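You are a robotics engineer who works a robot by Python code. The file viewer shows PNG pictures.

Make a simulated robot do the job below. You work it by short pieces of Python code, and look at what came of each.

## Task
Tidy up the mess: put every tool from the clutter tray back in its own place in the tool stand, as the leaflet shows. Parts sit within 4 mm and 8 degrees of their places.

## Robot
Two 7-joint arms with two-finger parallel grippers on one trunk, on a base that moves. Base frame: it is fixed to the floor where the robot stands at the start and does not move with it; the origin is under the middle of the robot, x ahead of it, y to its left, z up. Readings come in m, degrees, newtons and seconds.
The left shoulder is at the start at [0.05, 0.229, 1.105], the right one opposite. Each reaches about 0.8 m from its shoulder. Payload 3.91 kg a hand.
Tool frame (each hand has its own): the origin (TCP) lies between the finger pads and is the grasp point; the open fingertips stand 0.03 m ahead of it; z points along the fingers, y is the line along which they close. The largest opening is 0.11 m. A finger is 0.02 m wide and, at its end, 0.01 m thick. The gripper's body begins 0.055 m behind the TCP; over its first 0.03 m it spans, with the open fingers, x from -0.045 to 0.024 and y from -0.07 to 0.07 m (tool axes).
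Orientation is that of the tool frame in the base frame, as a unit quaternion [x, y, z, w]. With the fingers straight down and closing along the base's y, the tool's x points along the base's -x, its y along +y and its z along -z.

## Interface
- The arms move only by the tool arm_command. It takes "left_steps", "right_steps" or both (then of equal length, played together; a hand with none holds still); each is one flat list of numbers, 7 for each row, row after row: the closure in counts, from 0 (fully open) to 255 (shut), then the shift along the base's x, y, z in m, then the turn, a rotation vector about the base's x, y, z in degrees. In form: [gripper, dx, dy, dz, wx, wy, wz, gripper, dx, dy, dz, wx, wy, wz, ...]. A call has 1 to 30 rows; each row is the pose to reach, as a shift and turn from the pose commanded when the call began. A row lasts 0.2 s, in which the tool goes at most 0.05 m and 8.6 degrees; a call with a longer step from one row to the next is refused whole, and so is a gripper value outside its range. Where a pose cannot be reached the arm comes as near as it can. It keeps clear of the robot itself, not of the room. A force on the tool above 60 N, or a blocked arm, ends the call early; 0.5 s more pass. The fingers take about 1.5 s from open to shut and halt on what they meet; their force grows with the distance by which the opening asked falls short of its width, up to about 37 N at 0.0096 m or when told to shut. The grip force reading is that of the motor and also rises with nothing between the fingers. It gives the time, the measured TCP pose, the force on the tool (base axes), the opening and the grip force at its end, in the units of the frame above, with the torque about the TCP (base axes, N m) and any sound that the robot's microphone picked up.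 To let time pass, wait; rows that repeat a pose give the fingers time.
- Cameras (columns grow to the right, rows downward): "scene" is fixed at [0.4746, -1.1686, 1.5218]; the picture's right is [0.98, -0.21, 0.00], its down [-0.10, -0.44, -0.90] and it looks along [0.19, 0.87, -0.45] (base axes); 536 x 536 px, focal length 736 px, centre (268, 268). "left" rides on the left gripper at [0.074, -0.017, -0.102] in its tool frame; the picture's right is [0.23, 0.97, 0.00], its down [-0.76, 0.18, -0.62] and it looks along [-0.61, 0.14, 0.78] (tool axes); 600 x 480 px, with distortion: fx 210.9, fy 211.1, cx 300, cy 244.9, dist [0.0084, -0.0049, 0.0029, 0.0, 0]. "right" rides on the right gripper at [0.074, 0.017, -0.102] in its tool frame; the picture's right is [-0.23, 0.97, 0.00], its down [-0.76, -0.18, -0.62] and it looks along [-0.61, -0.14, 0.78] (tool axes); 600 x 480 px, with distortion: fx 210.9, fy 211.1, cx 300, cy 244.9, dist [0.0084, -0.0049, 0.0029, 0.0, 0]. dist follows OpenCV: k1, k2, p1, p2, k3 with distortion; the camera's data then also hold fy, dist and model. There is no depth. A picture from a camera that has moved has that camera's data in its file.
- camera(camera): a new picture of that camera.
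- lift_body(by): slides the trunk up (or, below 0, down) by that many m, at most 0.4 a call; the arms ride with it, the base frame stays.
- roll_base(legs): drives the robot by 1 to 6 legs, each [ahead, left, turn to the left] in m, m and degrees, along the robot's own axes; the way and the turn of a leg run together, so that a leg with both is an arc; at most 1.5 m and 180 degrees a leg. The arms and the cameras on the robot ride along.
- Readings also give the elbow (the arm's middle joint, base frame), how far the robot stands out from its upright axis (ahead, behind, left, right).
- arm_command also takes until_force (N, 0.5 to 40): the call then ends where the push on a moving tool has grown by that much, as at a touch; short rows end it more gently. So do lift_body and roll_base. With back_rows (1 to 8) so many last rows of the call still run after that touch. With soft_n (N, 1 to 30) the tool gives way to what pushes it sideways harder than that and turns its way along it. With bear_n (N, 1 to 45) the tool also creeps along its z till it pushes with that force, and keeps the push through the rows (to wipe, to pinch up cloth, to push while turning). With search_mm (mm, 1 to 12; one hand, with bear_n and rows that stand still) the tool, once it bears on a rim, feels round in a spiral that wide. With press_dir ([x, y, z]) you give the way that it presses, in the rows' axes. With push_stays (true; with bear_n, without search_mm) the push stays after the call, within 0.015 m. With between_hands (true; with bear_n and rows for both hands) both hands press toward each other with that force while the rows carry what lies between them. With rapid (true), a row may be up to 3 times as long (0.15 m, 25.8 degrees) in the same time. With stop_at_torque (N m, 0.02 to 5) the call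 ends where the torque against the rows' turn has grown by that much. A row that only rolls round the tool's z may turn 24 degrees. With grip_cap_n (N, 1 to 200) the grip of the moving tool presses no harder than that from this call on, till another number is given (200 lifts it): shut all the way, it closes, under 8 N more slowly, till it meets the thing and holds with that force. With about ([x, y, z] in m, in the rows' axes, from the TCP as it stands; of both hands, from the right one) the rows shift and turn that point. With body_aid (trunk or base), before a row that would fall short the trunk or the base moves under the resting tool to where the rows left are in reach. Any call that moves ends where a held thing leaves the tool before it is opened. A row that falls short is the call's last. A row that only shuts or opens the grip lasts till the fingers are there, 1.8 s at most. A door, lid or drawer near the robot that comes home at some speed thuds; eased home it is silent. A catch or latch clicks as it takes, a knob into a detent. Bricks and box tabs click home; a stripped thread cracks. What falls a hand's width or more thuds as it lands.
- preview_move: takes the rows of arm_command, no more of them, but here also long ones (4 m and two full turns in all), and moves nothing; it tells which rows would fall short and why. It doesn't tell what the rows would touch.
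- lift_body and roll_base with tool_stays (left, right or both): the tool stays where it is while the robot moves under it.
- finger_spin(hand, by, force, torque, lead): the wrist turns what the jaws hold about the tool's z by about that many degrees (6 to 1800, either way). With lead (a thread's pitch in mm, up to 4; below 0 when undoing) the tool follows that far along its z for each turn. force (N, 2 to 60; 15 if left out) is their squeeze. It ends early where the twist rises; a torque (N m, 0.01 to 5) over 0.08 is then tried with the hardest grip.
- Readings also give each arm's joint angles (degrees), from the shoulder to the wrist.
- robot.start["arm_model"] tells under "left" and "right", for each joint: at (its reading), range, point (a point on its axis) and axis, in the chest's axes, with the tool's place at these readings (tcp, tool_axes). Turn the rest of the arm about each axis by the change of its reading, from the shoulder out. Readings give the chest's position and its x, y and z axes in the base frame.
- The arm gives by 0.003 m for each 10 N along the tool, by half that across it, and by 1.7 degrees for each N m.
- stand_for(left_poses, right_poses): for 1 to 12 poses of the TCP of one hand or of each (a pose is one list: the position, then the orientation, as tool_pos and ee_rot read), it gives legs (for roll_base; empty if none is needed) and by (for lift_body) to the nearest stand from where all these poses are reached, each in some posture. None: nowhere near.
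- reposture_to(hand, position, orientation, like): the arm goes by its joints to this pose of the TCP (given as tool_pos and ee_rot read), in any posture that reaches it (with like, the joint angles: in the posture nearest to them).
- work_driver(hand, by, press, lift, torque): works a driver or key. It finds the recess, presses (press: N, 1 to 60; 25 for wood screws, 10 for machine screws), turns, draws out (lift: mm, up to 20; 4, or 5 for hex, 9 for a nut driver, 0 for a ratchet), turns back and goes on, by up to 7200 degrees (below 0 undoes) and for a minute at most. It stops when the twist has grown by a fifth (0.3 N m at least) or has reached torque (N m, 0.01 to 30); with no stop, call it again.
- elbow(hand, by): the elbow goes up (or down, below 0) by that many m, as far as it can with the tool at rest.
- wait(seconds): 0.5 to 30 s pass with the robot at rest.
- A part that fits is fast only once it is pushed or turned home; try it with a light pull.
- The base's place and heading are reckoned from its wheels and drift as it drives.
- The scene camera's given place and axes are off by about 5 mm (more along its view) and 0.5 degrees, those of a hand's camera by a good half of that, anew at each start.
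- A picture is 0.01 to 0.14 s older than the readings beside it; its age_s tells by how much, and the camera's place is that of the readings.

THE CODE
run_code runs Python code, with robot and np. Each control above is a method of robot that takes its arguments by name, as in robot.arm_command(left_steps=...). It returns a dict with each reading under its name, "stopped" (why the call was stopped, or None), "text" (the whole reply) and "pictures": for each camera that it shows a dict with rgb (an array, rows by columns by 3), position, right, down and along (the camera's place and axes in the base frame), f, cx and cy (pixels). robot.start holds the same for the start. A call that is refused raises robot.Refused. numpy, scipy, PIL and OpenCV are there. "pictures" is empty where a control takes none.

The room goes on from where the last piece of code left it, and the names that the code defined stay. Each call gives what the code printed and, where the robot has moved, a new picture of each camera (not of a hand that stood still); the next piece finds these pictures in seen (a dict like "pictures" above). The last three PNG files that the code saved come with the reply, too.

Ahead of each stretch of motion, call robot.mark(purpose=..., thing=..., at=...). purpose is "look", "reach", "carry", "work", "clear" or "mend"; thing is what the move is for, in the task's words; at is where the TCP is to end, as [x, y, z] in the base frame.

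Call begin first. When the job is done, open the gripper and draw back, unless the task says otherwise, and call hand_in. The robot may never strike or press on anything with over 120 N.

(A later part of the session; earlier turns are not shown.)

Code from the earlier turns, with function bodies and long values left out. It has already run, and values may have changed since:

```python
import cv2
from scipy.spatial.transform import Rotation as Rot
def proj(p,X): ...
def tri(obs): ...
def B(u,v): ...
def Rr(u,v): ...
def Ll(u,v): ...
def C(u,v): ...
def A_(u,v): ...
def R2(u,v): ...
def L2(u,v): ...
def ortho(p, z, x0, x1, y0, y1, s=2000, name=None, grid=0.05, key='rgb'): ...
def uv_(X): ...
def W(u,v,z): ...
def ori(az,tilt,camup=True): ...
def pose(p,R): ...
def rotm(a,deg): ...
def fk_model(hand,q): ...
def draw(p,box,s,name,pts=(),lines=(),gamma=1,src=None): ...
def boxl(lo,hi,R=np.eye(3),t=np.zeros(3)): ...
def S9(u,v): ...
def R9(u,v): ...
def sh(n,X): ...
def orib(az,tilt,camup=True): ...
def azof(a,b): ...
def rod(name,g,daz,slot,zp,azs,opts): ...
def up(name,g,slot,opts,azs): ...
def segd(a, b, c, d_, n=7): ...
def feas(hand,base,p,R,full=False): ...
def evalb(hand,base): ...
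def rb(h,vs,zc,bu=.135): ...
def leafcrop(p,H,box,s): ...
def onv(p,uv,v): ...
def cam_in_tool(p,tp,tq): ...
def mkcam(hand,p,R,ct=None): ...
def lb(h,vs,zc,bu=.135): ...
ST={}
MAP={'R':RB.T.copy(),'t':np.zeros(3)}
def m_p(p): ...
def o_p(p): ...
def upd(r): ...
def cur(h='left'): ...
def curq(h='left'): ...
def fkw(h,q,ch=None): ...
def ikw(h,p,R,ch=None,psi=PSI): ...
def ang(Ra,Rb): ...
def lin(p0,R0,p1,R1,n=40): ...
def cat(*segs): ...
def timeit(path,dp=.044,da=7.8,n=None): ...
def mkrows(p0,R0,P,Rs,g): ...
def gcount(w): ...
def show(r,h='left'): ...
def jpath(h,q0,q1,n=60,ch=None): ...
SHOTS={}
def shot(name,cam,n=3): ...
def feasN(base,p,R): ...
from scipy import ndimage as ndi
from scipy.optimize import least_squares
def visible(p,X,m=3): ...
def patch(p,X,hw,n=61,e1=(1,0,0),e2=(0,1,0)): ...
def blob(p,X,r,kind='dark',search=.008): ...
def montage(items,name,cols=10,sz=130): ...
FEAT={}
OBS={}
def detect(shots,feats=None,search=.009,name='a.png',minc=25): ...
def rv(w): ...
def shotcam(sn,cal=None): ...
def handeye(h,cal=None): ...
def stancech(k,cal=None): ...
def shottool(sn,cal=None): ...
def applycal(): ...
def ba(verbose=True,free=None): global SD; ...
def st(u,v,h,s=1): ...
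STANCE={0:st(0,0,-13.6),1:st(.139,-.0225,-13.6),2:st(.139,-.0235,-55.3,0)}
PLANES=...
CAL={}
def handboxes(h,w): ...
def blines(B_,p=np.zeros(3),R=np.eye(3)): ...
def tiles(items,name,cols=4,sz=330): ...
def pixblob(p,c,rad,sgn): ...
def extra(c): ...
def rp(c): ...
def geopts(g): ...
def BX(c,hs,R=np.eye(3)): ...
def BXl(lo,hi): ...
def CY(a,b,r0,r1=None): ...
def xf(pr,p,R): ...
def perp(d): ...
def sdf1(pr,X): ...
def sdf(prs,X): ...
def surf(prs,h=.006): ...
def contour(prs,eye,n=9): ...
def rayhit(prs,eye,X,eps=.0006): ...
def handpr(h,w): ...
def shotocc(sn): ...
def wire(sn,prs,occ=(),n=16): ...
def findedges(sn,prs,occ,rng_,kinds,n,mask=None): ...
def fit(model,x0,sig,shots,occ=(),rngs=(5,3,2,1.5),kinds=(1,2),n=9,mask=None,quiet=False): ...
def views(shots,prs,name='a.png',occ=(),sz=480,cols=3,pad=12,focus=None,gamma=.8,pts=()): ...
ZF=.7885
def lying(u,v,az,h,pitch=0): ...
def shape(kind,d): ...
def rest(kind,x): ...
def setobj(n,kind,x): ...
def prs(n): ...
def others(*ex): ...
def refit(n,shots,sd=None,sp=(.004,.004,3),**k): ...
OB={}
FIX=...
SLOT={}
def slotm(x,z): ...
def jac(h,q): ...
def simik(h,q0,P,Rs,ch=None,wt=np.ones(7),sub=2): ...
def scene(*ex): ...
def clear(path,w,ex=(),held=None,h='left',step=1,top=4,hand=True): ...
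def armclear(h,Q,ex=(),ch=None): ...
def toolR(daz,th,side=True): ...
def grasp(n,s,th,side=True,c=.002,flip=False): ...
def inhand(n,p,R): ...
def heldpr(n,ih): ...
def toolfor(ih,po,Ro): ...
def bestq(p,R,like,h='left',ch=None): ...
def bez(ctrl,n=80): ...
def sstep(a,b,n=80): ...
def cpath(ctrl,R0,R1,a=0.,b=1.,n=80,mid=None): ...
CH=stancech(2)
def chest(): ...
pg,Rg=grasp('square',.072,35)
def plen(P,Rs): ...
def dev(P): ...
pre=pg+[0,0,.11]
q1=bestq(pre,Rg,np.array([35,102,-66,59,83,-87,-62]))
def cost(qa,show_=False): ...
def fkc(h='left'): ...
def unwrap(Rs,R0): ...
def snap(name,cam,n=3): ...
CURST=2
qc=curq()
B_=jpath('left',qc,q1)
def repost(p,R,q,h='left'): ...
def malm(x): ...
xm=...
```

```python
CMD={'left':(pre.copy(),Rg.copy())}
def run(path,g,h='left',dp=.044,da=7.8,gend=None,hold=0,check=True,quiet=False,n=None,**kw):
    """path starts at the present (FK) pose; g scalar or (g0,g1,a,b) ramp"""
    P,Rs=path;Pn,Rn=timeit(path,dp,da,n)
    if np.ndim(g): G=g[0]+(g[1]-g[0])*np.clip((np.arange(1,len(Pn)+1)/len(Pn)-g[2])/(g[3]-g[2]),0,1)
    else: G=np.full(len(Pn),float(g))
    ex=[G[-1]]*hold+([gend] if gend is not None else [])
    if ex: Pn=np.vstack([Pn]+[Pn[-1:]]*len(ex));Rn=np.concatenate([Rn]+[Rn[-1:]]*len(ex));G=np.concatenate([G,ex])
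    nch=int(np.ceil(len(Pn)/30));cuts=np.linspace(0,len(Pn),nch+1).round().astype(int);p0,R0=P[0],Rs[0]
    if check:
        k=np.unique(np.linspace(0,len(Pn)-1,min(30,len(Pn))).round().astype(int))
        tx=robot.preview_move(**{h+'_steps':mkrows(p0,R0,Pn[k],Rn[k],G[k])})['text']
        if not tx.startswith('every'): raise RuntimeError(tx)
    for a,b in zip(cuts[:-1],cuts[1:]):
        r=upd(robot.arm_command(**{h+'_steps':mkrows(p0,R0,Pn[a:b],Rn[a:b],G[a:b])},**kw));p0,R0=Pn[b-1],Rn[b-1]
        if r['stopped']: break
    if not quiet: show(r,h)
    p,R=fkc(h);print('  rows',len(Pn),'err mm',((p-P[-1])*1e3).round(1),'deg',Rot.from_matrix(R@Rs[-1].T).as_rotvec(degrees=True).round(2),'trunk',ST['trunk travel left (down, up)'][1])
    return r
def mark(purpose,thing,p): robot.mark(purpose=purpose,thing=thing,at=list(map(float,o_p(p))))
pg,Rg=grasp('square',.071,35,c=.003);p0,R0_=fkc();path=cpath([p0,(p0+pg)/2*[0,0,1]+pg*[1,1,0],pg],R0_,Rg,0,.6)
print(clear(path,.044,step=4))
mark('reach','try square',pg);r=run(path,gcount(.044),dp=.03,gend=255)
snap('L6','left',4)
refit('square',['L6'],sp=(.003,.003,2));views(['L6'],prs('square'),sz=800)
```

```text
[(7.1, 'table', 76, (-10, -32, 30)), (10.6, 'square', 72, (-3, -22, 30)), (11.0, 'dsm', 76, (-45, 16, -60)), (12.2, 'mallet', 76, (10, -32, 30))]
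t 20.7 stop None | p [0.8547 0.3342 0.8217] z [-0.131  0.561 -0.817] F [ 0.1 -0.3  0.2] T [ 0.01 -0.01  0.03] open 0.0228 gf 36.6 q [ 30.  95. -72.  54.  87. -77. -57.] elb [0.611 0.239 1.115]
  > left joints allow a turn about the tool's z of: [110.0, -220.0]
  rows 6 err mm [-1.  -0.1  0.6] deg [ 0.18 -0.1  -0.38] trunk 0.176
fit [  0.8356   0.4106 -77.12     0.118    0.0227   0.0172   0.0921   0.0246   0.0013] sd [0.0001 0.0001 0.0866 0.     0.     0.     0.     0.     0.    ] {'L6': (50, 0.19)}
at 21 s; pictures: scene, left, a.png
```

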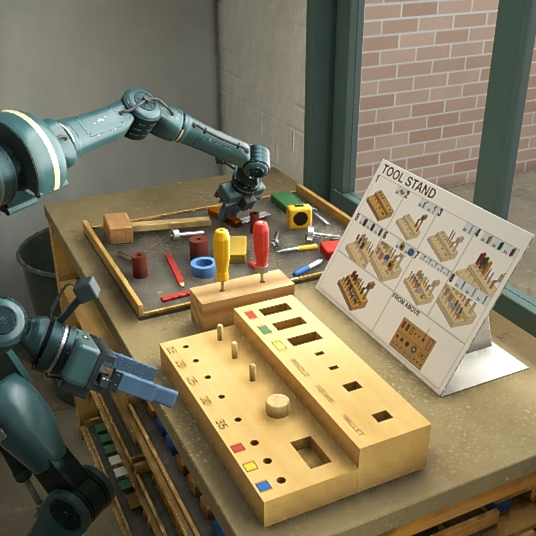

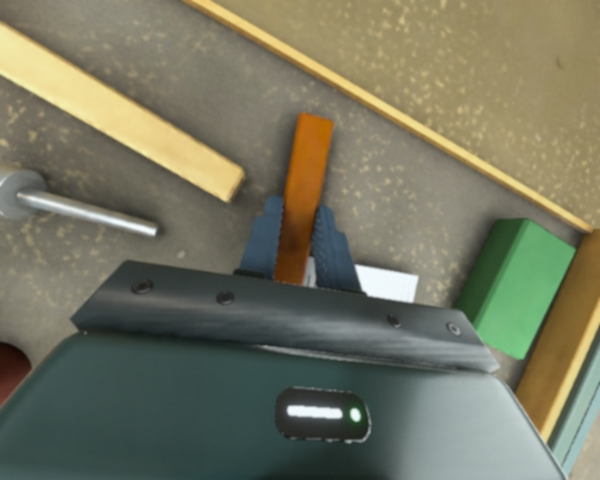

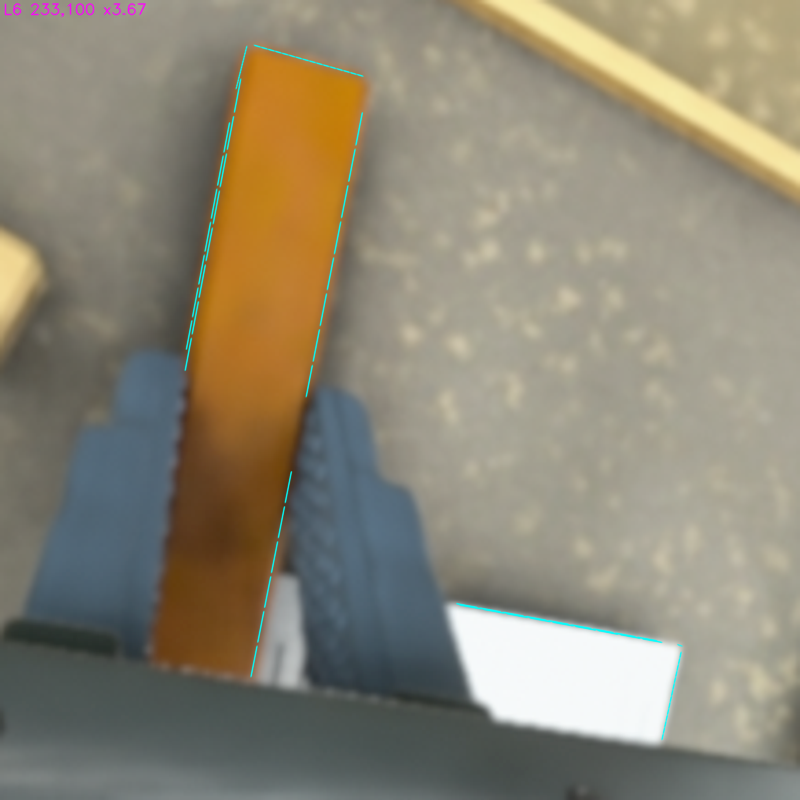

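```python
open('/workdir/runs/start0/spk.py','w').write('''
def freefloor(sn,X,hw,occ):
    p=SHOTS[sn];G=(X[:,None]+np.array([[a,b,0.001] for a in (-hw,0,hw) for b in (-hw,0,hw)])).reshape(-1,3);q=proj(p,G);Hh,Ww=p['rgb'].shape[:2]
    ok=(q>3).all(1)&(q[:,0]<Ww-3)&(q[:,1]<Hh-3);i=np.where(ok)[0];ok[i]=~rayhit(occ,p['position'],G[i],-.002)
    return ok.reshape(len(X),9).all(1)
def hp(p,X,hw,res=.0005):
    n=int(round(2*hw/res))+1;im,G=patch(p,X,hw,n);g=np.log(im[...,0]+im[...,1]+20);return (ndi.gaussian_filter(g,1.5)-ndi.gaussian_filter(g,8)).astype(np.float32)
def match(ref,sn,X,hw=.013,sr=.005):
    t=hp(SHOTS[ref],X,hw);s=hp(SHOTS[sn],X,hw+sr);c=cv2.matchTemplate(s,t,cv2.TM_CCOEFF_NORMED);i,j=np.unravel_index(c.argmax(),c.shape)
    if not(0<i<len(c)-1 and 0<j<len(c)-1): return None
    f=lambda a,b,d:.5*(a-d)/(a-2*b+d);m=(len(c)-1)/2
    return X-np.array([i+f(c[i-1,j],c[i,j],c[i+1,j])-m,j+f(c[i,j-1],c[i,j],c[i,j+1])-m,0])*.0005,c[i,j]
def occfor(sn): return SHOTS[sn].setdefault('occ',others()+sum([FIX[k] for k in FIX if k!='table'],[])+shotocc(sn))
def speckles(ref,shots,nmax=10):
    X=np.array([[u,v,ZF] for u in np.arange(.545,1.09,.02) for v in np.arange(.01,.43,.02)]);ok=freefloor(ref,X,.015,occfor(ref));X=X[ok]
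    vis={sn:freefloor(sn,X,.017,occfor(sn)) for sn in shots};C_=[]
    for i,x in enumerate(X):
        ms={sn:match(ref,sn,x) for sn in shots if vis[sn][i]};ms={k:v for k,v in ms.items() if v is not None and v[1]>.72}
        if ms: C_.append((sum(v[1]**3 for v in ms.values()),x,ms))
    C_.sort(key=lambda a:-a[0]);got=[]
    for sc,x,ms in C_:
        if len(got)>=nmax or any(np.linalg.norm(x-y)<.045 for y in got): continue
        got.append(x);n='k%s_%d'%(ref,len(got));FEAT[n]=dict(X=x.copy(),sig=.35);PLANES['floor'][1].append(n);OBS[ref,n]=proj(SHOTS[ref],x)
        for sn,(y,c) in ms.items(): OBS[sn,n]=proj(SHOTS[sn],y)
        print(x[:2],{sn:(((y-x)[:2]*1e3).round(1).tolist(),round(float(c),2)) for sn,(y,c) in ms.items()})
''')
exec(open('/workdir/runs/start0/spk.py').read())
PLANES['floor']=(.7885,['spot'])
speckles('L6',['L5','L1','R2','R1','R0','L3'],8);speckles('L5',['L1','R2','R1','R0','L3','L0'],6)
ba();print(CAL['sh','L5']*1e3,CAL['sh','L6']*1e3)
```

```text
[0.725 0.41 ] {'L5': ([0.6, -1.4], 0.95)}
[0.985 0.39 ] {'R2': ([3.4, 0.0], 0.88)}
[0.785 0.41 ] {'L5': ([0.4, -1.0], 0.85)}
[0.625 0.25 ] {'L1': ([0.2, 1.7], 0.89), 'R0': ([0.2, 1.5], 0.95), 'L0': ([0.1, 1.8], 0.77)}
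[0.585 0.29 ] {'L1': ([0.5, 1.9], 0.92)}
[0.985 0.39 ] {'R2': ([3.5, 0.4], 0.91)}
scene [15.   0.8 -9.1] [0.03 0.12 0.23] sd [1.5 1.5 1.9] [0.07 0.09 0.06]
left [-0.2  0.8  1.3] [-0.23  0.06 -0.07] sd [0.6 0.2 0.9] [0.06 0.08 0.06]
right [ 0.  -2.3  1.4] [ 0.31 -0.18  0.2 ] sd [0.6 0.1 0.9] [0.04 0.07 0.05]
('st', 0) [ 1.7 -1.5 -1.7] 0.43
('st', 1) [ 0.1 -0.5 -1.4] 0.74
('st', 2) [-0.  0.  0.] -0.0
('pl', 'low') [0.8246] [0.001]
('pl', 'up') [0.8586] [0.001]
('pl', 'drum') [0.8382] [0.0011]
('pl', 'floor') [0.7883] [0.0011]
geo [ 0.0237 -0.0647  0.0252  0.0459  0.0096  0.0295  0.056 ] [0.0005 0.0008 0.0002 0.0003 0.0001 0.0007 0.0004]
{'L0': 0.2, 'L1': 0.3, 'L3': 0.3, 'L5': 0.4, 'L6': 0.2, 'R0': 0.3, 'R1': 0.2, 'R2': 0.4, 'R3': 0.3, 'R4': 0.4, 'S0': 0.4}
bad []
[-0.0558  0.3413  0.1384  0.9306  0.1921 -1.0694] [ 0.1698 -0.2283 -0.1176 -0.2893 -0.5363  0.1847]
at 21 s; pictures: none, as the robot has not moved
```

```python
ZU=CAL['pl','up'][0];ZL=CAL['pl','low'][0]
def fitslots(shots,names=None):
    for n in names or SLOT:
        SLOT[n]=fit(lambda x: slotm(x,ZL if n=='tape' else ZU),SLOT[n],[.003,.003,.002,.002],shots,rngs=(3,2,1.5),quiet=True);print(n,SLOT[n])
fitslots(['S0','R4','R3','R1'])
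refit('square',['L6'],sp=(.003,.003,2))
IH=inhand('square',*shottool('L6'));print(IH[0],Rot.from_matrix(IH[1].T@(inhand('square',pg,Rg)[1])).as_rotvec(degrees=True))
def center(ih,axis=0):
    """the jaws centre the thing and square it to the pads"""
    p,R=ih;y=np.array([0,1.,0])*np.sign(R[1,axis]);w=np.cross(R[:,axis],y);R2=rv(w/max(np.linalg.norm(w),1e-9)*np.arcsin(np.linalg.norm(w)))@R
    return p*[1,0,1],R2
IH=center(IH);HELD='square'
ph,Rh=toolfor(IH,np.array([*SLOT['square'][:2],ZU+.012]),np.eye(3));print(ph,Rh[:,2])
p0,R0_=fkc()
path=cpath([p0,p0+[0,0,.10],[.80,.18,1.05],[.73,-.12,1.12],ph+[0,.02,.13],ph],R0_,Rh,.12,.88)
print(clear(path,.023,ex=['square'],held=heldpr('square',IH),step=2,top=7))
Q=simik('left',curq(),*path);print(Q[::10].round(),armclear('left',Q,['square']),len(timeit(path)[0]))
```

```text
red [ 0.7098 -0.2188  0.0545  0.0253]
green [ 0.71   -0.2738  0.055   0.0253]
yellow [ 0.7105 -0.3287  0.0551  0.0254]
pen1 [ 0.7107 -0.3786  0.0144  0.0088]
pen2 [ 0.7107 -0.4237  0.0143  0.0086]
square [ 0.7109 -0.4786  0.0248  0.0182]
mallet [ 0.7111 -0.5587  0.0244  0.0186]
tape [ 0.6034 -0.5464  0.0326  0.0607]
fit [  0.8357   0.4103 -77.1124   0.118    0.0227   0.0172   0.0921   0.0246   0.0013] sd [0.0001 0.0001 0.088  0.     0.     0.     0.     0.     0.    ] {'L6': (51, 0.19)}
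[ 0.0518 -0.      0.0673] [ 0.1311 -0.3646  0.168 ]
[ 0.7109 -0.4534  0.9516] [ 0.     -0.8178 -0.5754]
[(0.1, 'table', 0, (-50, -11, 6)), (7.3, 'dsm', 0, (-45, 16, -60)), (21.7, 'mallet', 0, (10, -22, 30)), (26.9, 'stand', 78, (47, -11, 74)), (29.8, 'rim', 0, (47, 11, 74)), (29.8, 'sd', 48, (47, 4, 74)), (68.8, 'yellow', 0, (-45, -24, -60))]
[[  31.   95.  -72.   54.   87.  -77.  -57.]
 [  34.  106.  -62.   67.   84.  -91.  -55.]
 [  40.  112.  -51.   79.   91. -100.  -51.]
 [  45.  111.  -39.   88.  101. -106.  -41.]
 [  49.  103.  -28.   94.  109. -103.  -28.]
 [  53.   84.  -20.   99.  103.  -96.  -14.]
 [  60.   62.  -25.   97.   86.  -84.   -7.]
 [  61.   44.  -32.   87.   73.  -68.  -10.]] [(-39, 'sd'), (68, 'block')] 24
at 21 s; pictures: none, as the robot has not moved
```

```python
def chz(dz): return (CH[0]+[0,0,dz],CH[1])
for nm,pp,Rp in (('square',ph-[0,0,.057],Rh),('pen1',np.array([.711,-.355,.94]),orib(-90,50,False)),('yellow',np.array([.711,-.31,.915]),orib(-90,45,False)),('red',np.array([.711,-.2,.915]),orib(-90,40,False)),('b15',np.array([.541,-.19,.87]),orib(-90,50,False))):
  for dz in (0,.06,.12):
    q,m,E=ikw('left',pp,Rp,chz(dz),np.arange(30,181,15.));k=(q[:,5]<0)&(q[:,2]<10)
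    print(nm,dz,[(int(a[2]),round(e[2],2),armclear('left',a,['square'],chz(dz))[0][0]) for a,e in zip(q[k],E[k])])
```

```text
square 0 [(-18, np.float64(0.92), -20), (-32, np.float64(0.94), -43), (-48, np.float64(0.97), -53), (-67, np.float64(1.01), -24), (-87, np.float64(1.05), 5), (-107, np.float64(1.09), 31), (-126, np.float64(1.13), 56), (-143, np.float64(1.17), 77)]
square 0.06 [(-18, np.float64(0.96), -11), (-32, np.float64(0.98), -30), (-48, np.float64(1.01), -23), (-66, np.float64(1.05), 0), (-86, np.float64(1.08), 23), (-105, np.float64(1.12), 48), (-141, np.float64(1.18), 88)]
square 0.12 [(-19, np.float64(1.01), 6), (-33, np.float64(1.03), 0), (-49, np.float64(1.05), 8), (-66, np.float64(1.08), 24), (-85, np.float64(1.11), 43), (-103, np.float64(1.14), 64), (-138, np.float64(1.2), 97)]
pen1 0 [(-7, np.float64(0.91), -45), (-19, np.float64(0.94), -29), (-35, np.float64(0.98), -6), (-57, np.float64(1.03), 21), (-86, np.float64(1.08), 45), (-116, np.float64(1.14), 65), (-140, np.float64(1.19), 78), (9, np.float64(1.26), 93)]
pen1 0.06 [(-6, np.float64(0.94), -26), (-18, np.float64(0.97), -11), (-34, np.float64(1.01), 10), (-55, np.float64(1.06), 35), (-82, np.float64(1.11), 56), (-111, np.float64(1.16), 72), (-135, np.float64(1.21), 84)]
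pen1 0.12 [(-6, np.float64(0.99), -3), (-19, np.float64(1.01), 10), (-34, np.float64(1.05), 29), (-54, np.float64(1.1), 48), (-78, np.float64(1.14), 67), (-105, np.float64(1.19), 79), (-129, np.float64(1.23), 87)]
yellow 0 [(-1, np.float64(0.89), -37), (-12, np.float64(0.93), -24), (-27, np.float64(0.97), -5), (-49, np.float64(1.02), 17), (-82, np.float64(1.08), 36), (-119, np.float64(1.13), 49), (-145, np.float64(1.18), 56), (5, np.float64(1.26), 60)]
yellow 0.06 [(-1, np.float64(0.93), -24), (-12, np.float64(0.96), -10), (-26, np.float64(1.0), 7), (-47, np.float64(1.05), 27), (-76, np.float64(1.11), 43), (-111, np.float64(1.16), 52), (-138, np.float64(1.21), 58), (9, np.float64(1.28), 60)]
yellow 0.12 [(-1, np.float64(0.98), -5), (-13, np.float64(1.0), 6), (-27, np.float64(1.04), 21), (-46, np.float64(1.09), 37), (-73, np.float64(1.13), 50), (-103, np.float64(1.18), 55), (-130, np.float64(1.23), 60)]
red 0 [(3, np.float64(0.96), 40), (-6, np.float64(1.02), 43), (-43, np.float64(1.08), 43), (1, np.float64(1.2), 43), (-6, np.float64(1.25), 43), (-12, np.float64(1.29), 43), (-19, np.float64(1.31), 43)]
red 0.06 [(9, np.float64(0.95), 35), (1, np.float64(1.0), 43), (-8, np.float64(1.05), 43), (-33, np.float64(1.11), 43), (-127, np.float64(1.17), 43), (0, np.float64(1.27), 43), (-7, np.float64(1.3), 43), (-14, np.float64(1.33), 43)]
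red 0.12 [(7, np.float64(0.99), 40), (-1, np.float64(1.04), 43), (-13, np.float64(1.09), 43), (-35, np.float64(1.14), 43), (-92, np.float64(1.19), 43), (-146, np.float64(1.24), 43), (0, np.float64(1.32), 43), (-8, np.float64(1.34), 43)]
b15 0 [(7, np.float64(0.92), 44), (4, np.float64(0.98), 72), (0, np.float64(1.04), 72), (5, np.float64(1.11), 72), (-2, np.float64(1.17), 72), (-5, np.float64(1.22), 72), (-9, np.float64(1.26), 72)]
b15 0.06 [(6, np.float64(0.92), 64), (1, np.float64(0.97), 72), (-5, np.float64(1.02), 72), (-19, np.float64(1.07), 72), (-81, np.float64(1.13), 72), (6, np.float64(1.22), 72), (0, np.float64(1.26), 71), (-6, np.float64(1.28), 71)]
b15 0.12 [(9, np.float64(0.95), 72), (2, np.float64(0.98), 72), (-4, np.float64(1.01), 72), (-15, np.float64(1.06), 72), (-32, np.float64(1.1), 72), (-74, np.float64(1.15), 72), (-132, np.float64(1.19), 72)]
at 21 s; pictures: none, as the robot has not moved
```

```python
mark('carry','try square',ph-[0,0,.055])
r=upd(robot.lift_body(by=.13,tool_stays='right'));show(r);show(r,'right');print(m_p(ST['chest position']),ST['chest axes'],ST['trunk travel left (down, up)'],ST['stands out'])
def newstance(k,m,s):
    global CURST,CH
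    STANCE[k]=(np.array(m,float),np.array(s,float));CAL['st',k]=np.array(m,float);CURST=k;CH=stancech(k)
newstance(3,CAL['st',2]+[0,0,.176-ST['trunk travel left (down, up)'][1],0],[.001,.001,.001,.001])
snap('R7','right',4);snap('L7','left',3)
STF=[n for n in FEAT if 'r' in FEAT[n] and FEAT[n]['X'][1]<-.1]
detect(['R7'],STF,name=None);print({n:(OBS['R7',n]-proj(SHOTS['R7'],FEAT[n]['X'])).round(1).tolist() for n in FEAT if ('R7',n) in OBS})
def heldat(sn,ih=None): return xf(heldpr(HELD,ih or IH),*shottool(sn))
views(['L7'],heldat('L7'),sz=700)
```

```text
t 23.4 stop None | p [0.8548 0.3327 0.9535] z [-0.129  0.56  -0.819] F [ 0.7  0.4 -0.6] T [-0.01  0.    0.03] open 0.0232 gf 37.4 q [ 31.  95. -72.  54.  87. -77. -57.] elb [0.614 0.241 1.244]
t 23.4 stop None | p [ 0.3936 -0.4757  0.9681] z [ 0.829 -0.229 -0.511] F [-0.3 -0.1  0.1] T [-0.01  0.02 -0.01] open 0.1097 gf 0.1 q [  59.   41.  -84.  108. -160.   35.   31.] elb [-0.058 -0.474  1.113]
[ 0.1391 -0.0216  1.2351] [[0.7458, -0.6662, 0.0], [0.6662, 0.7458, -0.0001], [0.0001, 0.0001, 1.0]] [-0.457, 0.046] [0.588, 0.295, 0.838, 0.48]
{'h15': [0.3, 0.0], 'h20': [0.3, 0.0], 'h25': [0.2, 0.1], 'h30': [0.1, 0.1], 'h35': [0.1, 0.0], 'pr': [-0.0, 0.1], 'py': [-0.1, 0.1], 'pb': [-0.1, 0.0], 'lr': [-0.0, 0.2], 'lb': [-0.1, -0.1], 'LG': [0.1, -0.0], 'p1': [0.1, 0.2], 'p2': [-0.1, 0.1]}
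at 23 s; pictures: scene, left, a.png
```

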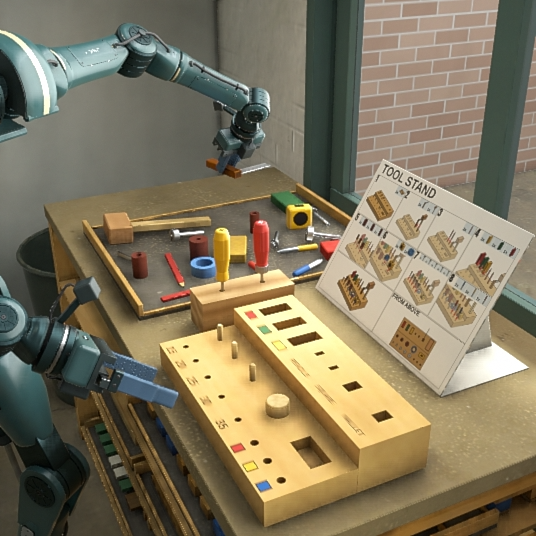

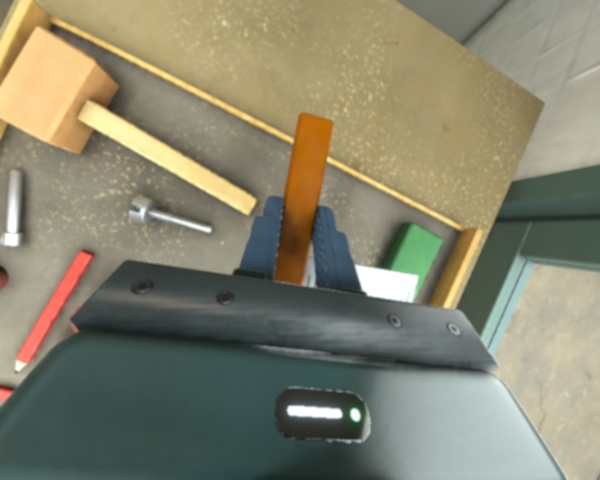

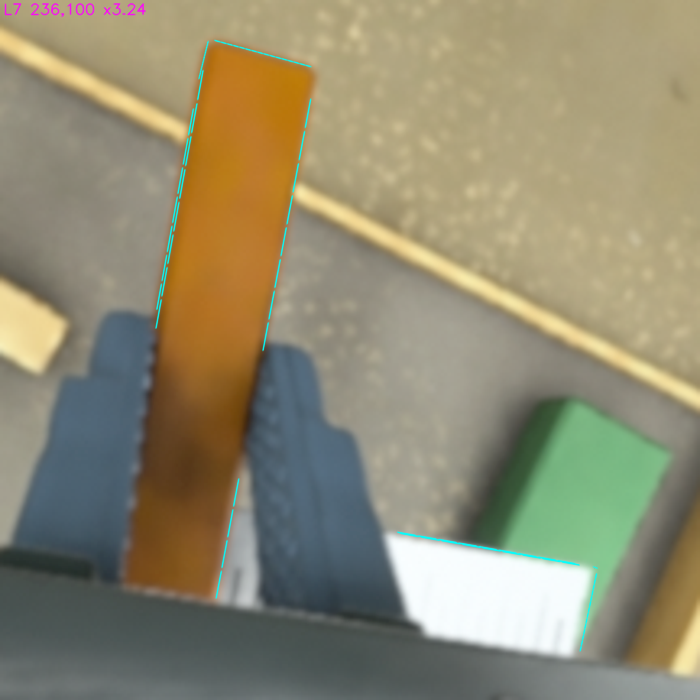

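```python
MOVES=[]
_run=run
def run(path,g,h='left',**k):
    q0=curq(h);ch=CH;r=_run(path,g,h,**k)
    if not r['stopped'] and h=='left': MOVES.append((q0,path,ch,curq(h)))
    return r
def dry(path,w,ex=(),held=None,step=2,top=5):
    print(clear(path,w,ex=ex,held=held,step=step,top=top));Q=simik('left',curq(),path[0][::2],path[1][::2])
    e=np.linalg.norm(fkw('left',Q)[0]-path[0][::2],axis=1).max()
    print('end q',Q[-1].round(),'margin',np.minimum(Q-LO,HI-Q).min(0).round(),'arm',armclear('left',Q,ex),'rows',len(timeit(path)[0]),'ikerr %.1f'%(e*1e3))
p0,R0_=fkc()
path=cpath([p0,[.83,.2,1.02],[.74,-.10,1.13],ph+[0,.03,.13],ph],R0_,Rh,0,.88)
dry(path,.023,['square'],heldpr('square',IH))
```

```text
[(22.3, 'stand', 78, (47, -11, 74)), (26.3, 'sd', 40, (47, 11, 74)), (142.7, 'leaf', 30, (-39, 103, 4))]
end q [ 51.  36. -49.  66.  77. -38. -26.] margin [ 97.  43.  75.  43.  65.  25. 115.] arm [(45, 'sd'), (167, 'stand')] rows 22 ikerr 0.0
at 23 s; pictures: none, as the robot has not moved
```

```python
r=run(path,255)
def look(k,n=3):
    for c in ('left','right','scene'): snap(c[0].upper()+str(k),c,n)
    return ['L%s'%k,'R%s'%k,'S%s'%k]
sh_=look(8)
pw=heldat('L8');views(sh_,pw+slotm(SLOT['square'],ZU),sz=520,occ=FIX['stand'][:0])
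```

```text
t 28.2 stop None | p [ 0.7111 -0.4542  0.9544] z [-0.001 -0.818 -0.575] F [ 0.6  0.2 -0.9] T [ 0.06  0.04 -0.03] open 0.0232 gf 36.9 q [ 50.  34. -47.  64.  77. -38. -29.] elb [ 0.608 -0.017  1.078]
  > left joints allow a turn about the tool's z of: [140.0, -290.0]
  rows 22 err mm [ 1.9 -1.1  0.4] deg [ 0.04 -0.01 -0.05] trunk 0.046
at 28 s; pictures: scene, left, a.png
```

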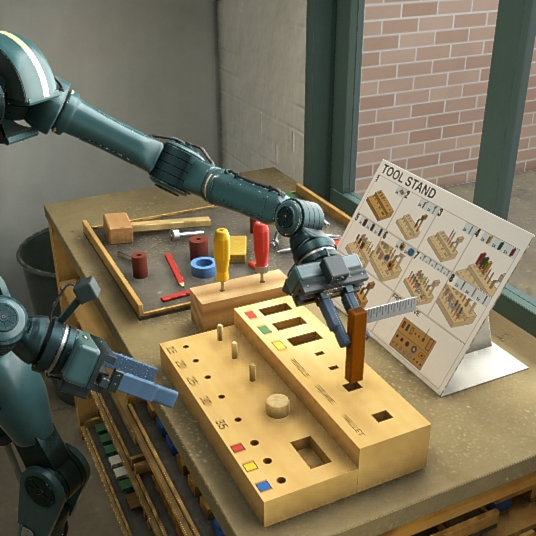

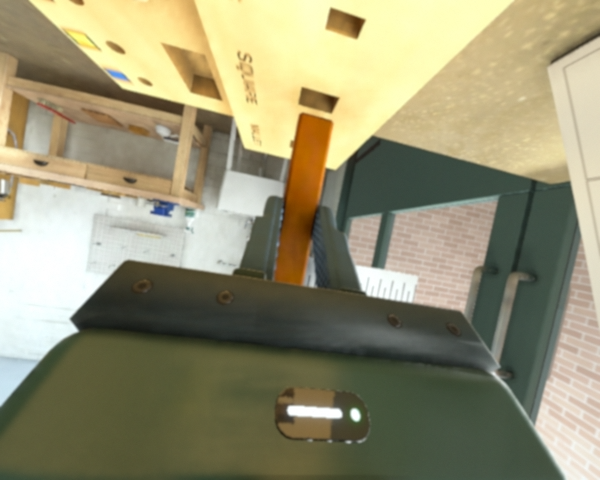

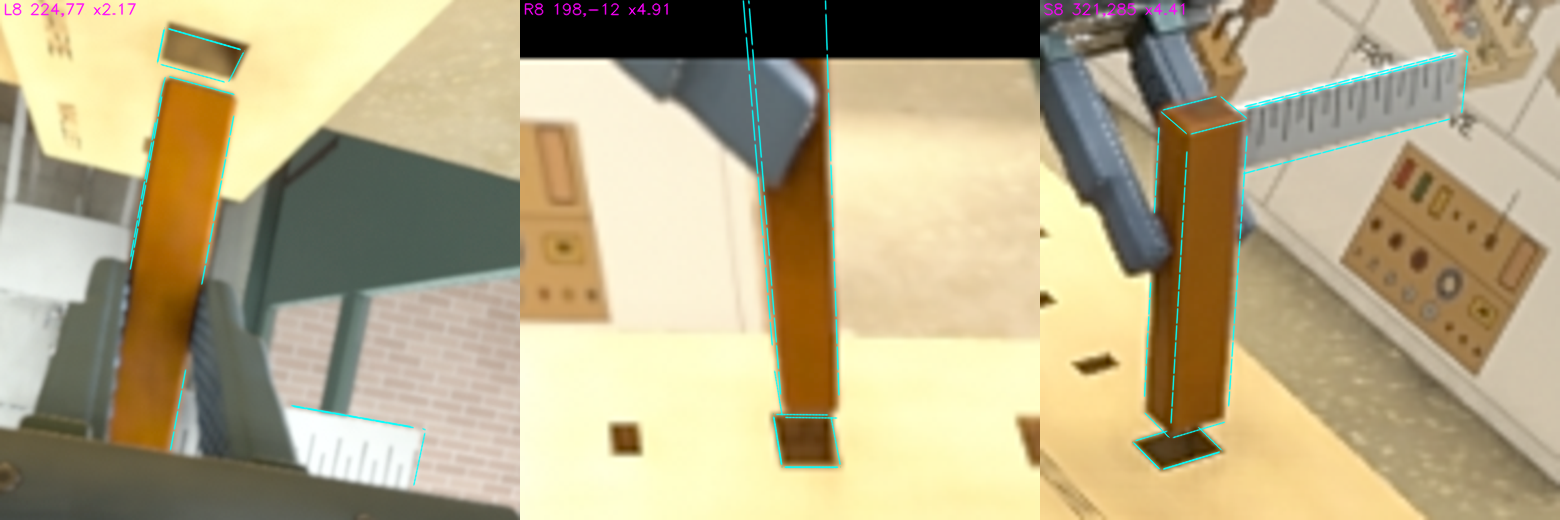

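```python
SN={'pen1':'p1','pen2':'p2'}
def slotobs(sn,names,occ=(),rngs=(5,3,2),minn=22):
    p=SHOTS[sn]
    for n in names:
        z=ZL if n=='tape' else ZU;f=SN.get(n,'S_'+n);X=np.array([*SLOT[n][:2],z])
        cs=surf(slotm(SLOT[n],z),1.);q=proj(p,cs);Hh,Ww=p['rgb'].shape[:2]
        if (q<5).any() or (q[:,0]>Ww-5).any() or (q[:,1]>Hh-5).any() or rayhit(list(occ)+shotocc(sn),p['position'],cs).any(): continue
        x=fit(lambda x: slotm(x,z),SLOT[n],[.004,.004,.001,.001],[sn],occ=occ,rngs=rngs,quiet=True)
        if f not in FEAT: FEAT[f]=dict(X=X.copy());PLANES['low' if n=='tape' else 'up'][1].append(f)
        OBS[sn,f]=proj(p,np.array([x[0],x[1],z]));print(sn,n,((x-SLOT[n])*1e3).round(1),end='; ')
def sync():
    global ZU,ZL,CH
    ZU=CAL['pl','up'][0];ZL=CAL['pl','low'][0];CH=stancech(CURST)
    for n in SLOT:
        f=SN.get(n,'S_'+n)
        if f in FEAT: SLOT[n][:2]=FEAT[f]['X'][:2]
for sn in ('S0','R7','R4','R1'): slotobs(sn,['red','green','yellow','square','mallet','tape'])
slotobs('L8',['pen2','square'],heldat('L8'),rngs=(7,4,2))
detect(['L8'],['pr','py','pb'],search=.006)
OBS.update({('R8',n):v for (s_,n),v in list(OBS.items()) if False})
print();ba();sync();print(CAL['sh','L8']*1e3,SLOT['square'])
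```

```text
S0 red [ 0.5  0.5  0.5 -0.6]; S0 green [ 0.4  0.4  0.3 -0.4]; S0 yellow [ 0.2  0.2  0.  -0.4]; S0 square [ 0.1 -0.2  0.   0.2]; S0 mallet [ 0.3 -0.1  0.3  0.1]; S0 tape [-0.2 -0.   0.3  0.1]; R7 red [-0.1 -0.2 -0.3  0.2]; R7 green [-0.2 -0.2 -0.6  0.2]; R7 yellow [-0.6 -0.1  0.6  0.4]; R7 square [-0.5  0.2 -0.3 -0.2]; R7 mallet [-0.3  0.4  0.1 -0.1]; R7 tape [-0.1  0.3 -0.2 -0.1]; R4 red [-0.4 -0.1 -0.5  0.1]; R4 green [-0.3 -0.1 -0.1  0.2]; R4 yellow [-0.2  0.1 -0.2  0.3]; R4 square [-0.1  0.3 -0.1 -0.4]; R4 mallet [-0.1  0.2  0.  -0.2]; R4 tape [ 0.3  0.1 -0.4  0. ]; R1 red [ 0.5  0.2  0.2 -0.3]; R1 green [ 0.3  0.1 -0.1 -0.3]; R1 yellow [ 0.2 -0.  -0.3 -0.5]; L8 pen2 [0.7 2.1 0.6 0.5]; L8 square [ 0.8  2.8 -0.   0.3]; 
scene [15.6  0.5 -9.5] [0.01 0.11 0.26] sd [1.3 1.1 1.6] [0.06 0.08 0.05]
left [-0.6  0.8  2. ] [-0.22  0.07 -0.1 ] sd [0.4 0.2 0.4] [0.05 0.07 0.05]
right [-0.4 -2.4  2.1] [ 0.32 -0.18  0.19] sd [0.4 0.1 0.4] [0.04 0.06 0.04]
('st', 0) [ 1.5 -1.7 -1.7] 0.45
('st', 1) [-0.1 -0.7 -1.5] 0.76
('st', 2) [-0. -0.  0.] -0.0
('st', 3) [-0.2  0.2  0.6] -0.01
('pl', 'low') [0.8239] [0.0005]
('pl', 'up') [0.8578] [0.0005]
('pl', 'drum') [0.8374] [0.0007]
('pl', 'floor') [0.7875] [0.0006]
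geo [ 0.0234 -0.0641  0.0251  0.0458  0.0096  0.0294  0.0557] [0.0004 0.0004 0.0002 0.0003 0.0001 0.0005 0.0002]
{'L0': 0.2, 'L1': 0.3, 'L3': 0.3, 'L5': 0.4, 'L6': 0.2, 'L8': 0.2, 'R0': 0.3, 'R1': 0.2, 'R2': 0.4, 'R3': 0.3, 'R4': 0.3, 'R7': 0.2, 'S0': 0.4}
bad []
[-0.0693  0.041   0.1057 -0.1513  0.5808 -0.3699] [ 0.7115 -0.4786  0.0248  0.0182]
at 28 s; pictures: a.png
```

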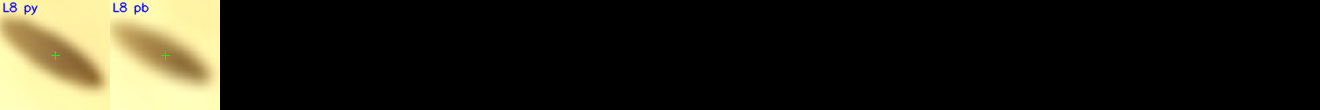

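```python
def setZF(z):
    global ZF
    d=z-ZF;ZF=z
    for n,o in OB.items():
        if not o.get('placed'): o['p']=o['p']+[0,0,d]
    FIX['table']=[BXl([.462,-.635,.72],[1.15,.69,ZF])]
setZF(.7875)
def register(sn,occ=(),sp=.0006,sr=.002,slots=True):
    p=SHOTS[sn];occ=list(occ)+others(HELD)+shotocc(sn)+FIX['pegs']
    if p['cam']=='right': occ+=xf(handpr('left',ST['left_opening']),*fkc())
    ns=[]
    for n in STF:
        f=FEAT[n];ring=f['X']+np.array([[a,b,.001] for a in (-1,0,1) for b in (-1,0,1)])*[f['r']*2,f['r']*2,1]
        if not rayhit(occ,p['position'],ring).any() and not rayhit(FIX['stand'],p['position'],ring+[0,0,.002]).any() and n not in USED: ns.append(n)
    detect([sn],ns,search=.004,name=None)
    if slots:
        import io,contextlib
        with contextlib.redirect_stdout(io.StringIO()): slotobs(sn,[n for n in SLOT if n not in USED],occ,rngs=(4,2.5,2))
    ns=[n for s_,n in OBS if s_==sn]
    if not ns: print(sn,'no marks');return
    X=np.array([FEAT[n]['X'] for n in ns]);uv=np.array([OBS[sn,n] for n in ns]);sg_=np.array([sp]*3+[sr]*3)
    def res(y): c=dict(CAL);c['sh',sn]=y*sg_;return np.concatenate([((proj(shotcam(sn,c),X)-uv)/.3).ravel(),y])
    y=least_squares(res,np.zeros(6),loss='soft_l1').x;CAL['sh',sn]=y*sg_;p.update(shotcam(sn));e=res(y)[:-6].reshape(-1,2)*.3
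    for n,a in zip(ns,e):
        if np.abs(a).max()>1.: OBS.pop((sn,n));print(' drop',n,a.round(1),end='')
    print(' ',sn,len(ns),'marks, rms %.2f'%np.sqrt((e**2).mean()),'corr',(y*sg_*1e3).round(1))
USED=set()
def fitheld(shots,sp=(.002,.0005,.002),sr=(.5,2,.5),dsd=None,**k):
    """pose of the held thing in the tool frame of shots[0]"""
    global IH
    o=OB[HELD];tp,tR=shottool(shots[0]);nd=len(o['d']);c=IH[0]+IH[1][:,2]*(np.array([0,0,.02])-IH[0])@IH[1][:,2]*0
    piv=np.array([0,0,.022])
    def ihx(x): Q=rv(np.radians(x[3:6]));return piv+Q@(IH[0]-piv)+x[:3],Q@IH[1]
    x=fit(lambda x: xf(xf(shape(o['kind'],x[6:]),*ihx(x)),tp,tR),np.concatenate([np.zeros(6),o['d']]),list(sp)+list(sr)+list(np.broadcast_to(0 if dsd is None else dsd,nd)),shots,occ=others(HELD),quiet=True,**{'rngs':(4,3,2,1.5),**k})
    IH=ihx(x);o['d']=x[6:];po,Ro=tp+tR@IH[0],tR@IH[1]
    print('shift',(x[:3]*1e3).round(1),'turn',x[3:6].round(1),'d',(x[6:]*1e3).round(1),'| end',po,'axis',Ro[:,2].round(3),'yaw',np.degrees(np.arctan2(Ro[1,0],Ro[0,0])).round(1));return po,Ro
register('R8',heldat('L8'))
po,Ro=fitheld(sh_,dsd=[.002,.001,.001,.001,.001,.001]);print('off',((po-[*SLOT['square'][:2],ZU])*1e3).round(1))
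views(sh_,heldat('L8')+slotm(SLOT['square'],ZU),sz=520,focus=[BX([*SLOT['square'][:2],ZU+.02],[.015,.015,.03])])
```

```text
R8 19 marks, rms 0.09 corr [-0.  -0.1 -0.3 -0.7  0.2 -0.2]
shift [-0.2 -0.3  0.7] turn [0.4 0.  0.2] d [117.4  21.9  16.7  90.9  22.8   1.5] | end [ 0.7119 -0.4802  0.8715] axis [ 0.002 -0.001  1.   ] yaw -0.5
off [ 0.3 -1.6 13.6]
at 28 s; pictures: a.png
```

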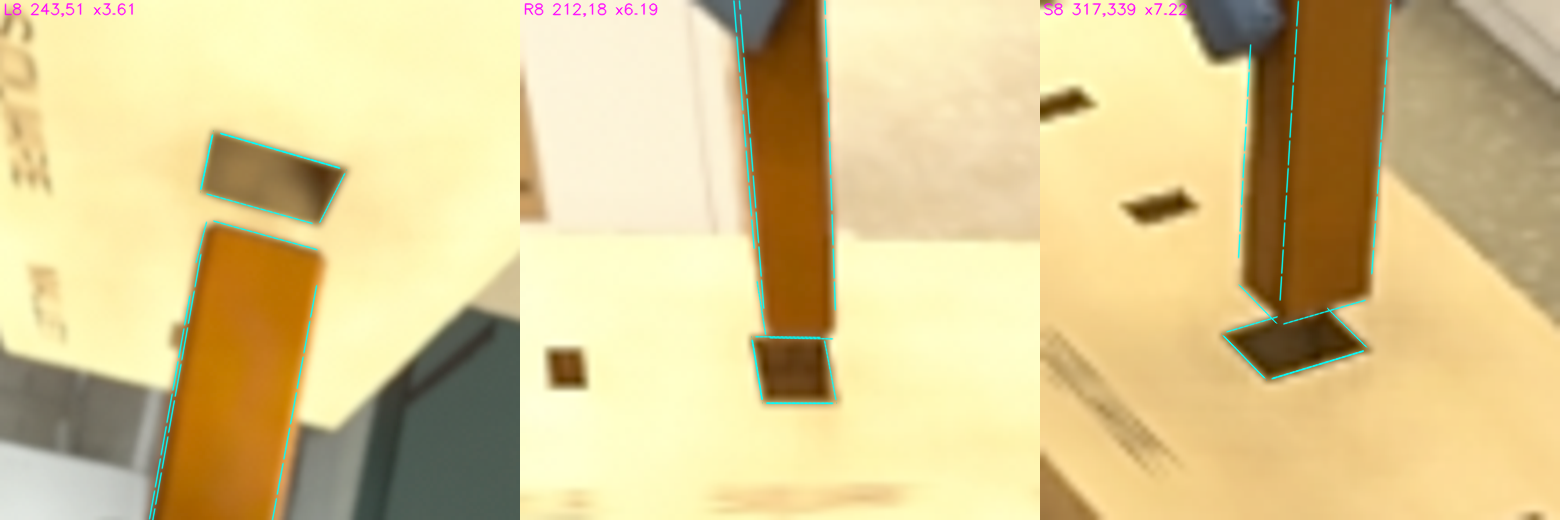

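```python
def insert(po,Ro,target,depth,Rt=np.eye(3),force=6,g=255,above=.004,**k):
    """po,Ro: measured pose of the held thing; target: [u,v,z of rim]"""
    p0,R0=fkc();ih=(R0.T@(po-p0),R0.T@Ro);t=np.array(target,float)
    p1,R1=toolfor(ih,t+[0,0,min(above,po[2]-t[2]-.001)],Rt);p2=p1.copy();p2[2]=toolfor(ih,t-[0,0,depth],Rt)[0][2]
    path=cat(lin(p0,R0,p1,R1,20),lin(p1,R1,p2,R1,40))
    r=run(path,g,dp=.005,da=2,until_force=force,**k);p,R=fkc();e=p+R@ih[0]-t;print('  end rel. to rim',(e*1e3).round(1));return r
r=insert(po,Ro,[*SLOT['square'][:2],ZU],.052)
```

```text
t 31.9 stop stopped in row 15 (left hand): the force on the tool changed by as much as was asked; the commanded pose now lies on the row's line, as far along as the tool got | p [ 0.7107 -0.4514  0.8926] z [ 0.005 -0.823 -0.568] F [-0.1  0.3  2.6] T [-0.01 -0.01 -0.01] open 0.0232 gf 37.5 q [ 46.  30. -46.  55.  83. -33. -41.] elb [ 0.585 -0.026  1.057]
  > left joints allow a turn about the tool's z of: [130.0, -220.0]
  > stopped in row 15 (left hand): the force on the tool changed by as much as was asked; the commanded pose now lies on the row's line, as far along as the tool got
  rows 15 err mm [0.4 0.3 3.8] deg [-0.48  0.1  -0.03] trunk 0.046
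  end rel. to rim [  0.3  -0.4 -48. ]
at 32 s; pictures: scene, left
```

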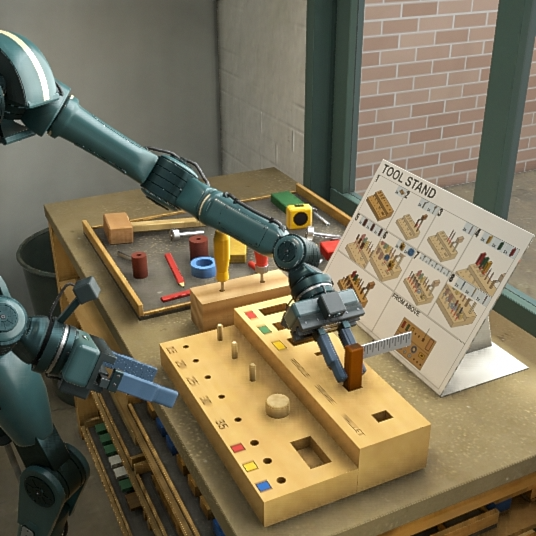

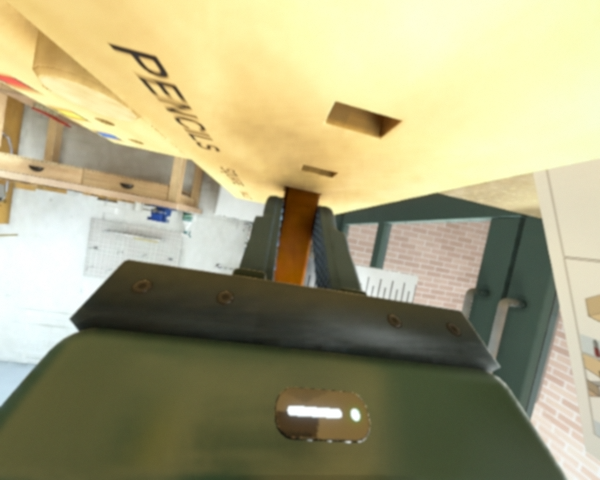

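```python
def placed(n,p,R=np.eye(3)):
    OB[n].update(p=np.array(p,float),R=np.array(R,float),placed=True)
placed('square',[*SLOT['square'][:2],ZU-.047]);USED.add('square');HELD=None
xm=fit(malm,[.8071,.345,173.8,.009,3.7,.1986,.022,.016,.054,.096,.038],[.004,.004,3,.003,3,.005,.001,.001,.005,.005,.004],['L7','L5','S0','L1','L0'],occ=others('mallet'),rngs=(4,3,2,1.5))
OB['mallet'].update(d=xm[5:]);OB['mallet']['p'],OB['mallet']['R']=lying(*xm[:5])
for n in ('b30','b15'): refit(n,['L7','L5','L6','S0','L1'],sd=[.004,.0007,.003,.002],kinds=(1,),rngs=(5,3,2))
for th in (30,35,45):
  for s in (.135,.15):
    p,R=grasp('mallet',s,th,c=.008);ih=inhand('mallet',p,R);pp,Rp=toolfor(ih,np.array([*SLOT['mallet'][:2],ZU-.047]),np.eye(3))
    OB['_m']=dict(OB['mallet'],p=np.array([*SLOT['mallet'][:2],ZU-.047]),R=np.eye(3));c2=clear((pp,Rp),.04,top=3);OB.pop('_m')
    print(th,s,clear((p,R),.044,top=3),'|',c2,pp,bestq(pp+[0,0,.06],Rp,curq()).round())
```

```text
fit [  0.8061   0.3468 174.107    0.0088   3.71     0.1996   0.0229   0.014    0.0525   0.0949   0.0379] sd [0.0002 0.0002 0.0601 0.0005 0.1284 0.0002 0.0002 0.0003 0.0002 0.0002 0.0002] {'L7': (110, 0.44), 'L5': (59, 0.62), 'S0': (126, 0.3), 'L1': (86, 0.5), 'L0': (29, 0.38)}
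fit [   0.7728    0.2974 -174.986     0.066     0.002     0.007     0.0148] sd [0.0005 0.0002 0.1822 0.0005 0.0001 0.0003 0.0001] {'L7': (49, 0.58), 'L5': (55, 0.68), 'L6': (53, 0.54), 'S0': (33, 0.56), 'L1': (13, 0.71)}
fit [  0.5555   0.2768 -72.5481   0.0699   0.0031   0.0131   0.0066] sd [0.0004 0.0008 0.4021 0.0009 0.0002 0.0003 0.0001] {'L7': (47, 0.35), 'L5': (0, 0), 'L6': (0, 0), 'S0': (19, 0.62), 'L1': (52, 0.37)}
30 0.135 [(8.0, 'table', 0, (-10, -32, 30)), (10.5, 'mallet', 0, (-10, -22, 23)), (25.5, 'b30', 0, (10, 32, 30))] | [(8.5, '_m', 0, (-10, -20, 16)), (35.9, 'square', 0, (24, -4, -55))] [ 0.7118 -0.5378  0.9535] [ 65.  20. -48.  43.  78. -41. -34.]
30 0.15 [(8.0, 'table', 0, (-10, -32, 30)), (10.5, 'mallet', 0, (10, -22, 23)), (36.8, 'b30', 0, (10, 32, 30))] | [(8.5, '_m', 0, (-10, -20, 10)), (53.3, 'square', 0, (10, -20, -11))] [ 0.7118 -0.5387  0.9685] [ 66.  21. -48.  44.  77. -43. -32.]
35 0.135 [(8.0, 'table', 0, (-10, -32, 30)), (10.5, 'mallet', 0, (-3, 22, 16)), (26.2, 'b30', 0, (10, 32, 30))] | [(8.5, '_m', 0, (-10, -20, 10)), (44.6, 'square', 0, (10, -20, -26))] [ 0.7118 -0.5386  0.9562] [ 67.  18. -49.  40.  75. -46. -32.]
35 0.15 [(8.0, 'table', 0, (-10, -32, 30)), (10.5, 'mallet', 0, (-3, 22, 16)), (37.7, 'b30', 0, (10, 32, 30))] | [(8.5, '_m', 0, (-10, -20, 10))] [ 0.7118 -0.5396  0.9711] [ 69.  19. -49.  41.  74. -48. -30.]
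45 0.135 [(4.6, 'mallet', 0, (-45, -24, -60)), (8.0, 'table', 0, (-10, -32, 30)), (28.1, 'b30', 0, (10, 32, 30))] | [(4.6, '_m', 0, (-45, -24, -60)), (52.5, 'square', 0, (10, -20, -11))] [ 0.7118 -0.541   0.9612] [ 75.  12. -51.  26.  72. -55. -32.]
45 0.15 [(3.7, 'mallet', 0, (-45, -24, -60)), (8.0, 'table', 0, (-10, -32, 30)), (40.0, 'b30', 0, (10, 32, 30))] | [(3.7, '_m', 0, (-45, -24, -60))] [ 0.7118 -0.5419  0.9761] [ 76.  12. -51.  27.  72. -56. -31.]
at 32 s; pictures: none, as the robot has not moved
```

```python
def _run(path,g,h='left',dp=.044,da=7.8,gend=None,gstart=None,hold=0,check=True,quiet=False,n=None,**kw):
    P,Rs=path;Pn,Rn=timeit(path,dp,da,n)
    if np.ndim(g): G=g[0]+(g[1]-g[0])*np.clip((np.arange(1,len(Pn)+1)/len(Pn)-g[2])/(g[3]-g[2]),0,1)
    else: G=np.full(len(Pn),float(g))
    ex=[G[-1]]*hold+([gend] if gend is not None else [])
    if ex: Pn=np.vstack([Pn]+[Pn[-1:]]*len(ex));Rn=np.concatenate([Rn]+[Rn[-1:]]*len(ex));G=np.concatenate([G,ex])
    if gstart is not None: Pn=np.vstack([P[:1],Pn]);Rn=np.concatenate([Rs[:1],Rn]);G=np.concatenate([[gstart],G])
    nch=int(np.ceil(len(Pn)/30));cuts=np.linspace(0,len(Pn),nch+1).round().astype(int);p0,R0=P[0],Rs[0]
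    if check:
        k=np.unique(np.linspace(0,len(Pn)-1,min(30,len(Pn))).round().astype(int))
        tx=robot.preview_move(**{h+'_steps':mkrows(p0,R0,Pn[k],Rn[k],G[k])})['text']
        if not tx.startswith('every'): raise RuntimeError(tx)
    for a,b in zip(cuts[:-1],cuts[1:]):
        r=upd(robot.arm_command(**{h+'_steps':mkrows(p0,R0,Pn[a:b],Rn[a:b],G[a:b])},**kw));p0,R0=Pn[b-1],Rn[b-1]
        if r['stopped']: break
    if not quiet: show(r,h)
    p,R=fkc(h);print('  rows',len(Pn),'err mm',((p-P[-1])*1e3).round(1),'deg',Rot.from_matrix(R@Rs[-1].T).as_rotvec(degrees=True).round(2),'trunk',ST['trunk travel left (down, up)'][1])
    return r
def show(r,h='left'):
    p,R=cur(h);print('t',ST['time_s'],'STOP: '+r['stopped'][:90] if r['stopped'] else '','| p',p,'F',(MAP['R']@ST[h+'_force']).round(1),'T',(MAP['R']@ST[h+'_torque']).round(2),'open',ST[h+'_opening'],'gf',ST[h+'_grip_force'],'q',curq(h).round(0),'elb',m_p(ST[h+'_elbow']).round(2))
    for l in r['text'].split('\n'):
        if not any(l.startswith(k) for k in ('time_s','left_','right_','trunk travel','robot x','stands out','chest ','stopped in','left joints allow','right joints allow')): print('  >',l)
pg,Rg=grasp('mallet',.15,35,c=.008);pre=pg+[0,0,.08]
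p0,R0_=fkc()
path=cpath([p0,p0-R0_[:,2]*.09,[.70,-.25,1.07],[.68,.05,1.06],pre+[0,-.02,.10],pre],R0_,Rg,.12,.95)
dry(path,.044)
```

```text
[(7.5, 'stand', 0, (10, -32, 30)), (10.1, 'square', 0, (-10, -22, 30)), (41.0, 'sd', 38, (10, -32, 30))]
end q [  63.  144. -133.  108.  -94.   -7.   14.] margin [82.  0. 14.  9. 64. 63. 61.] arm [(8, 'sd'), (99, 'stand')] rows 24 ikerr 16.3
at 32 s; pictures: none, as the robot has not moved
```

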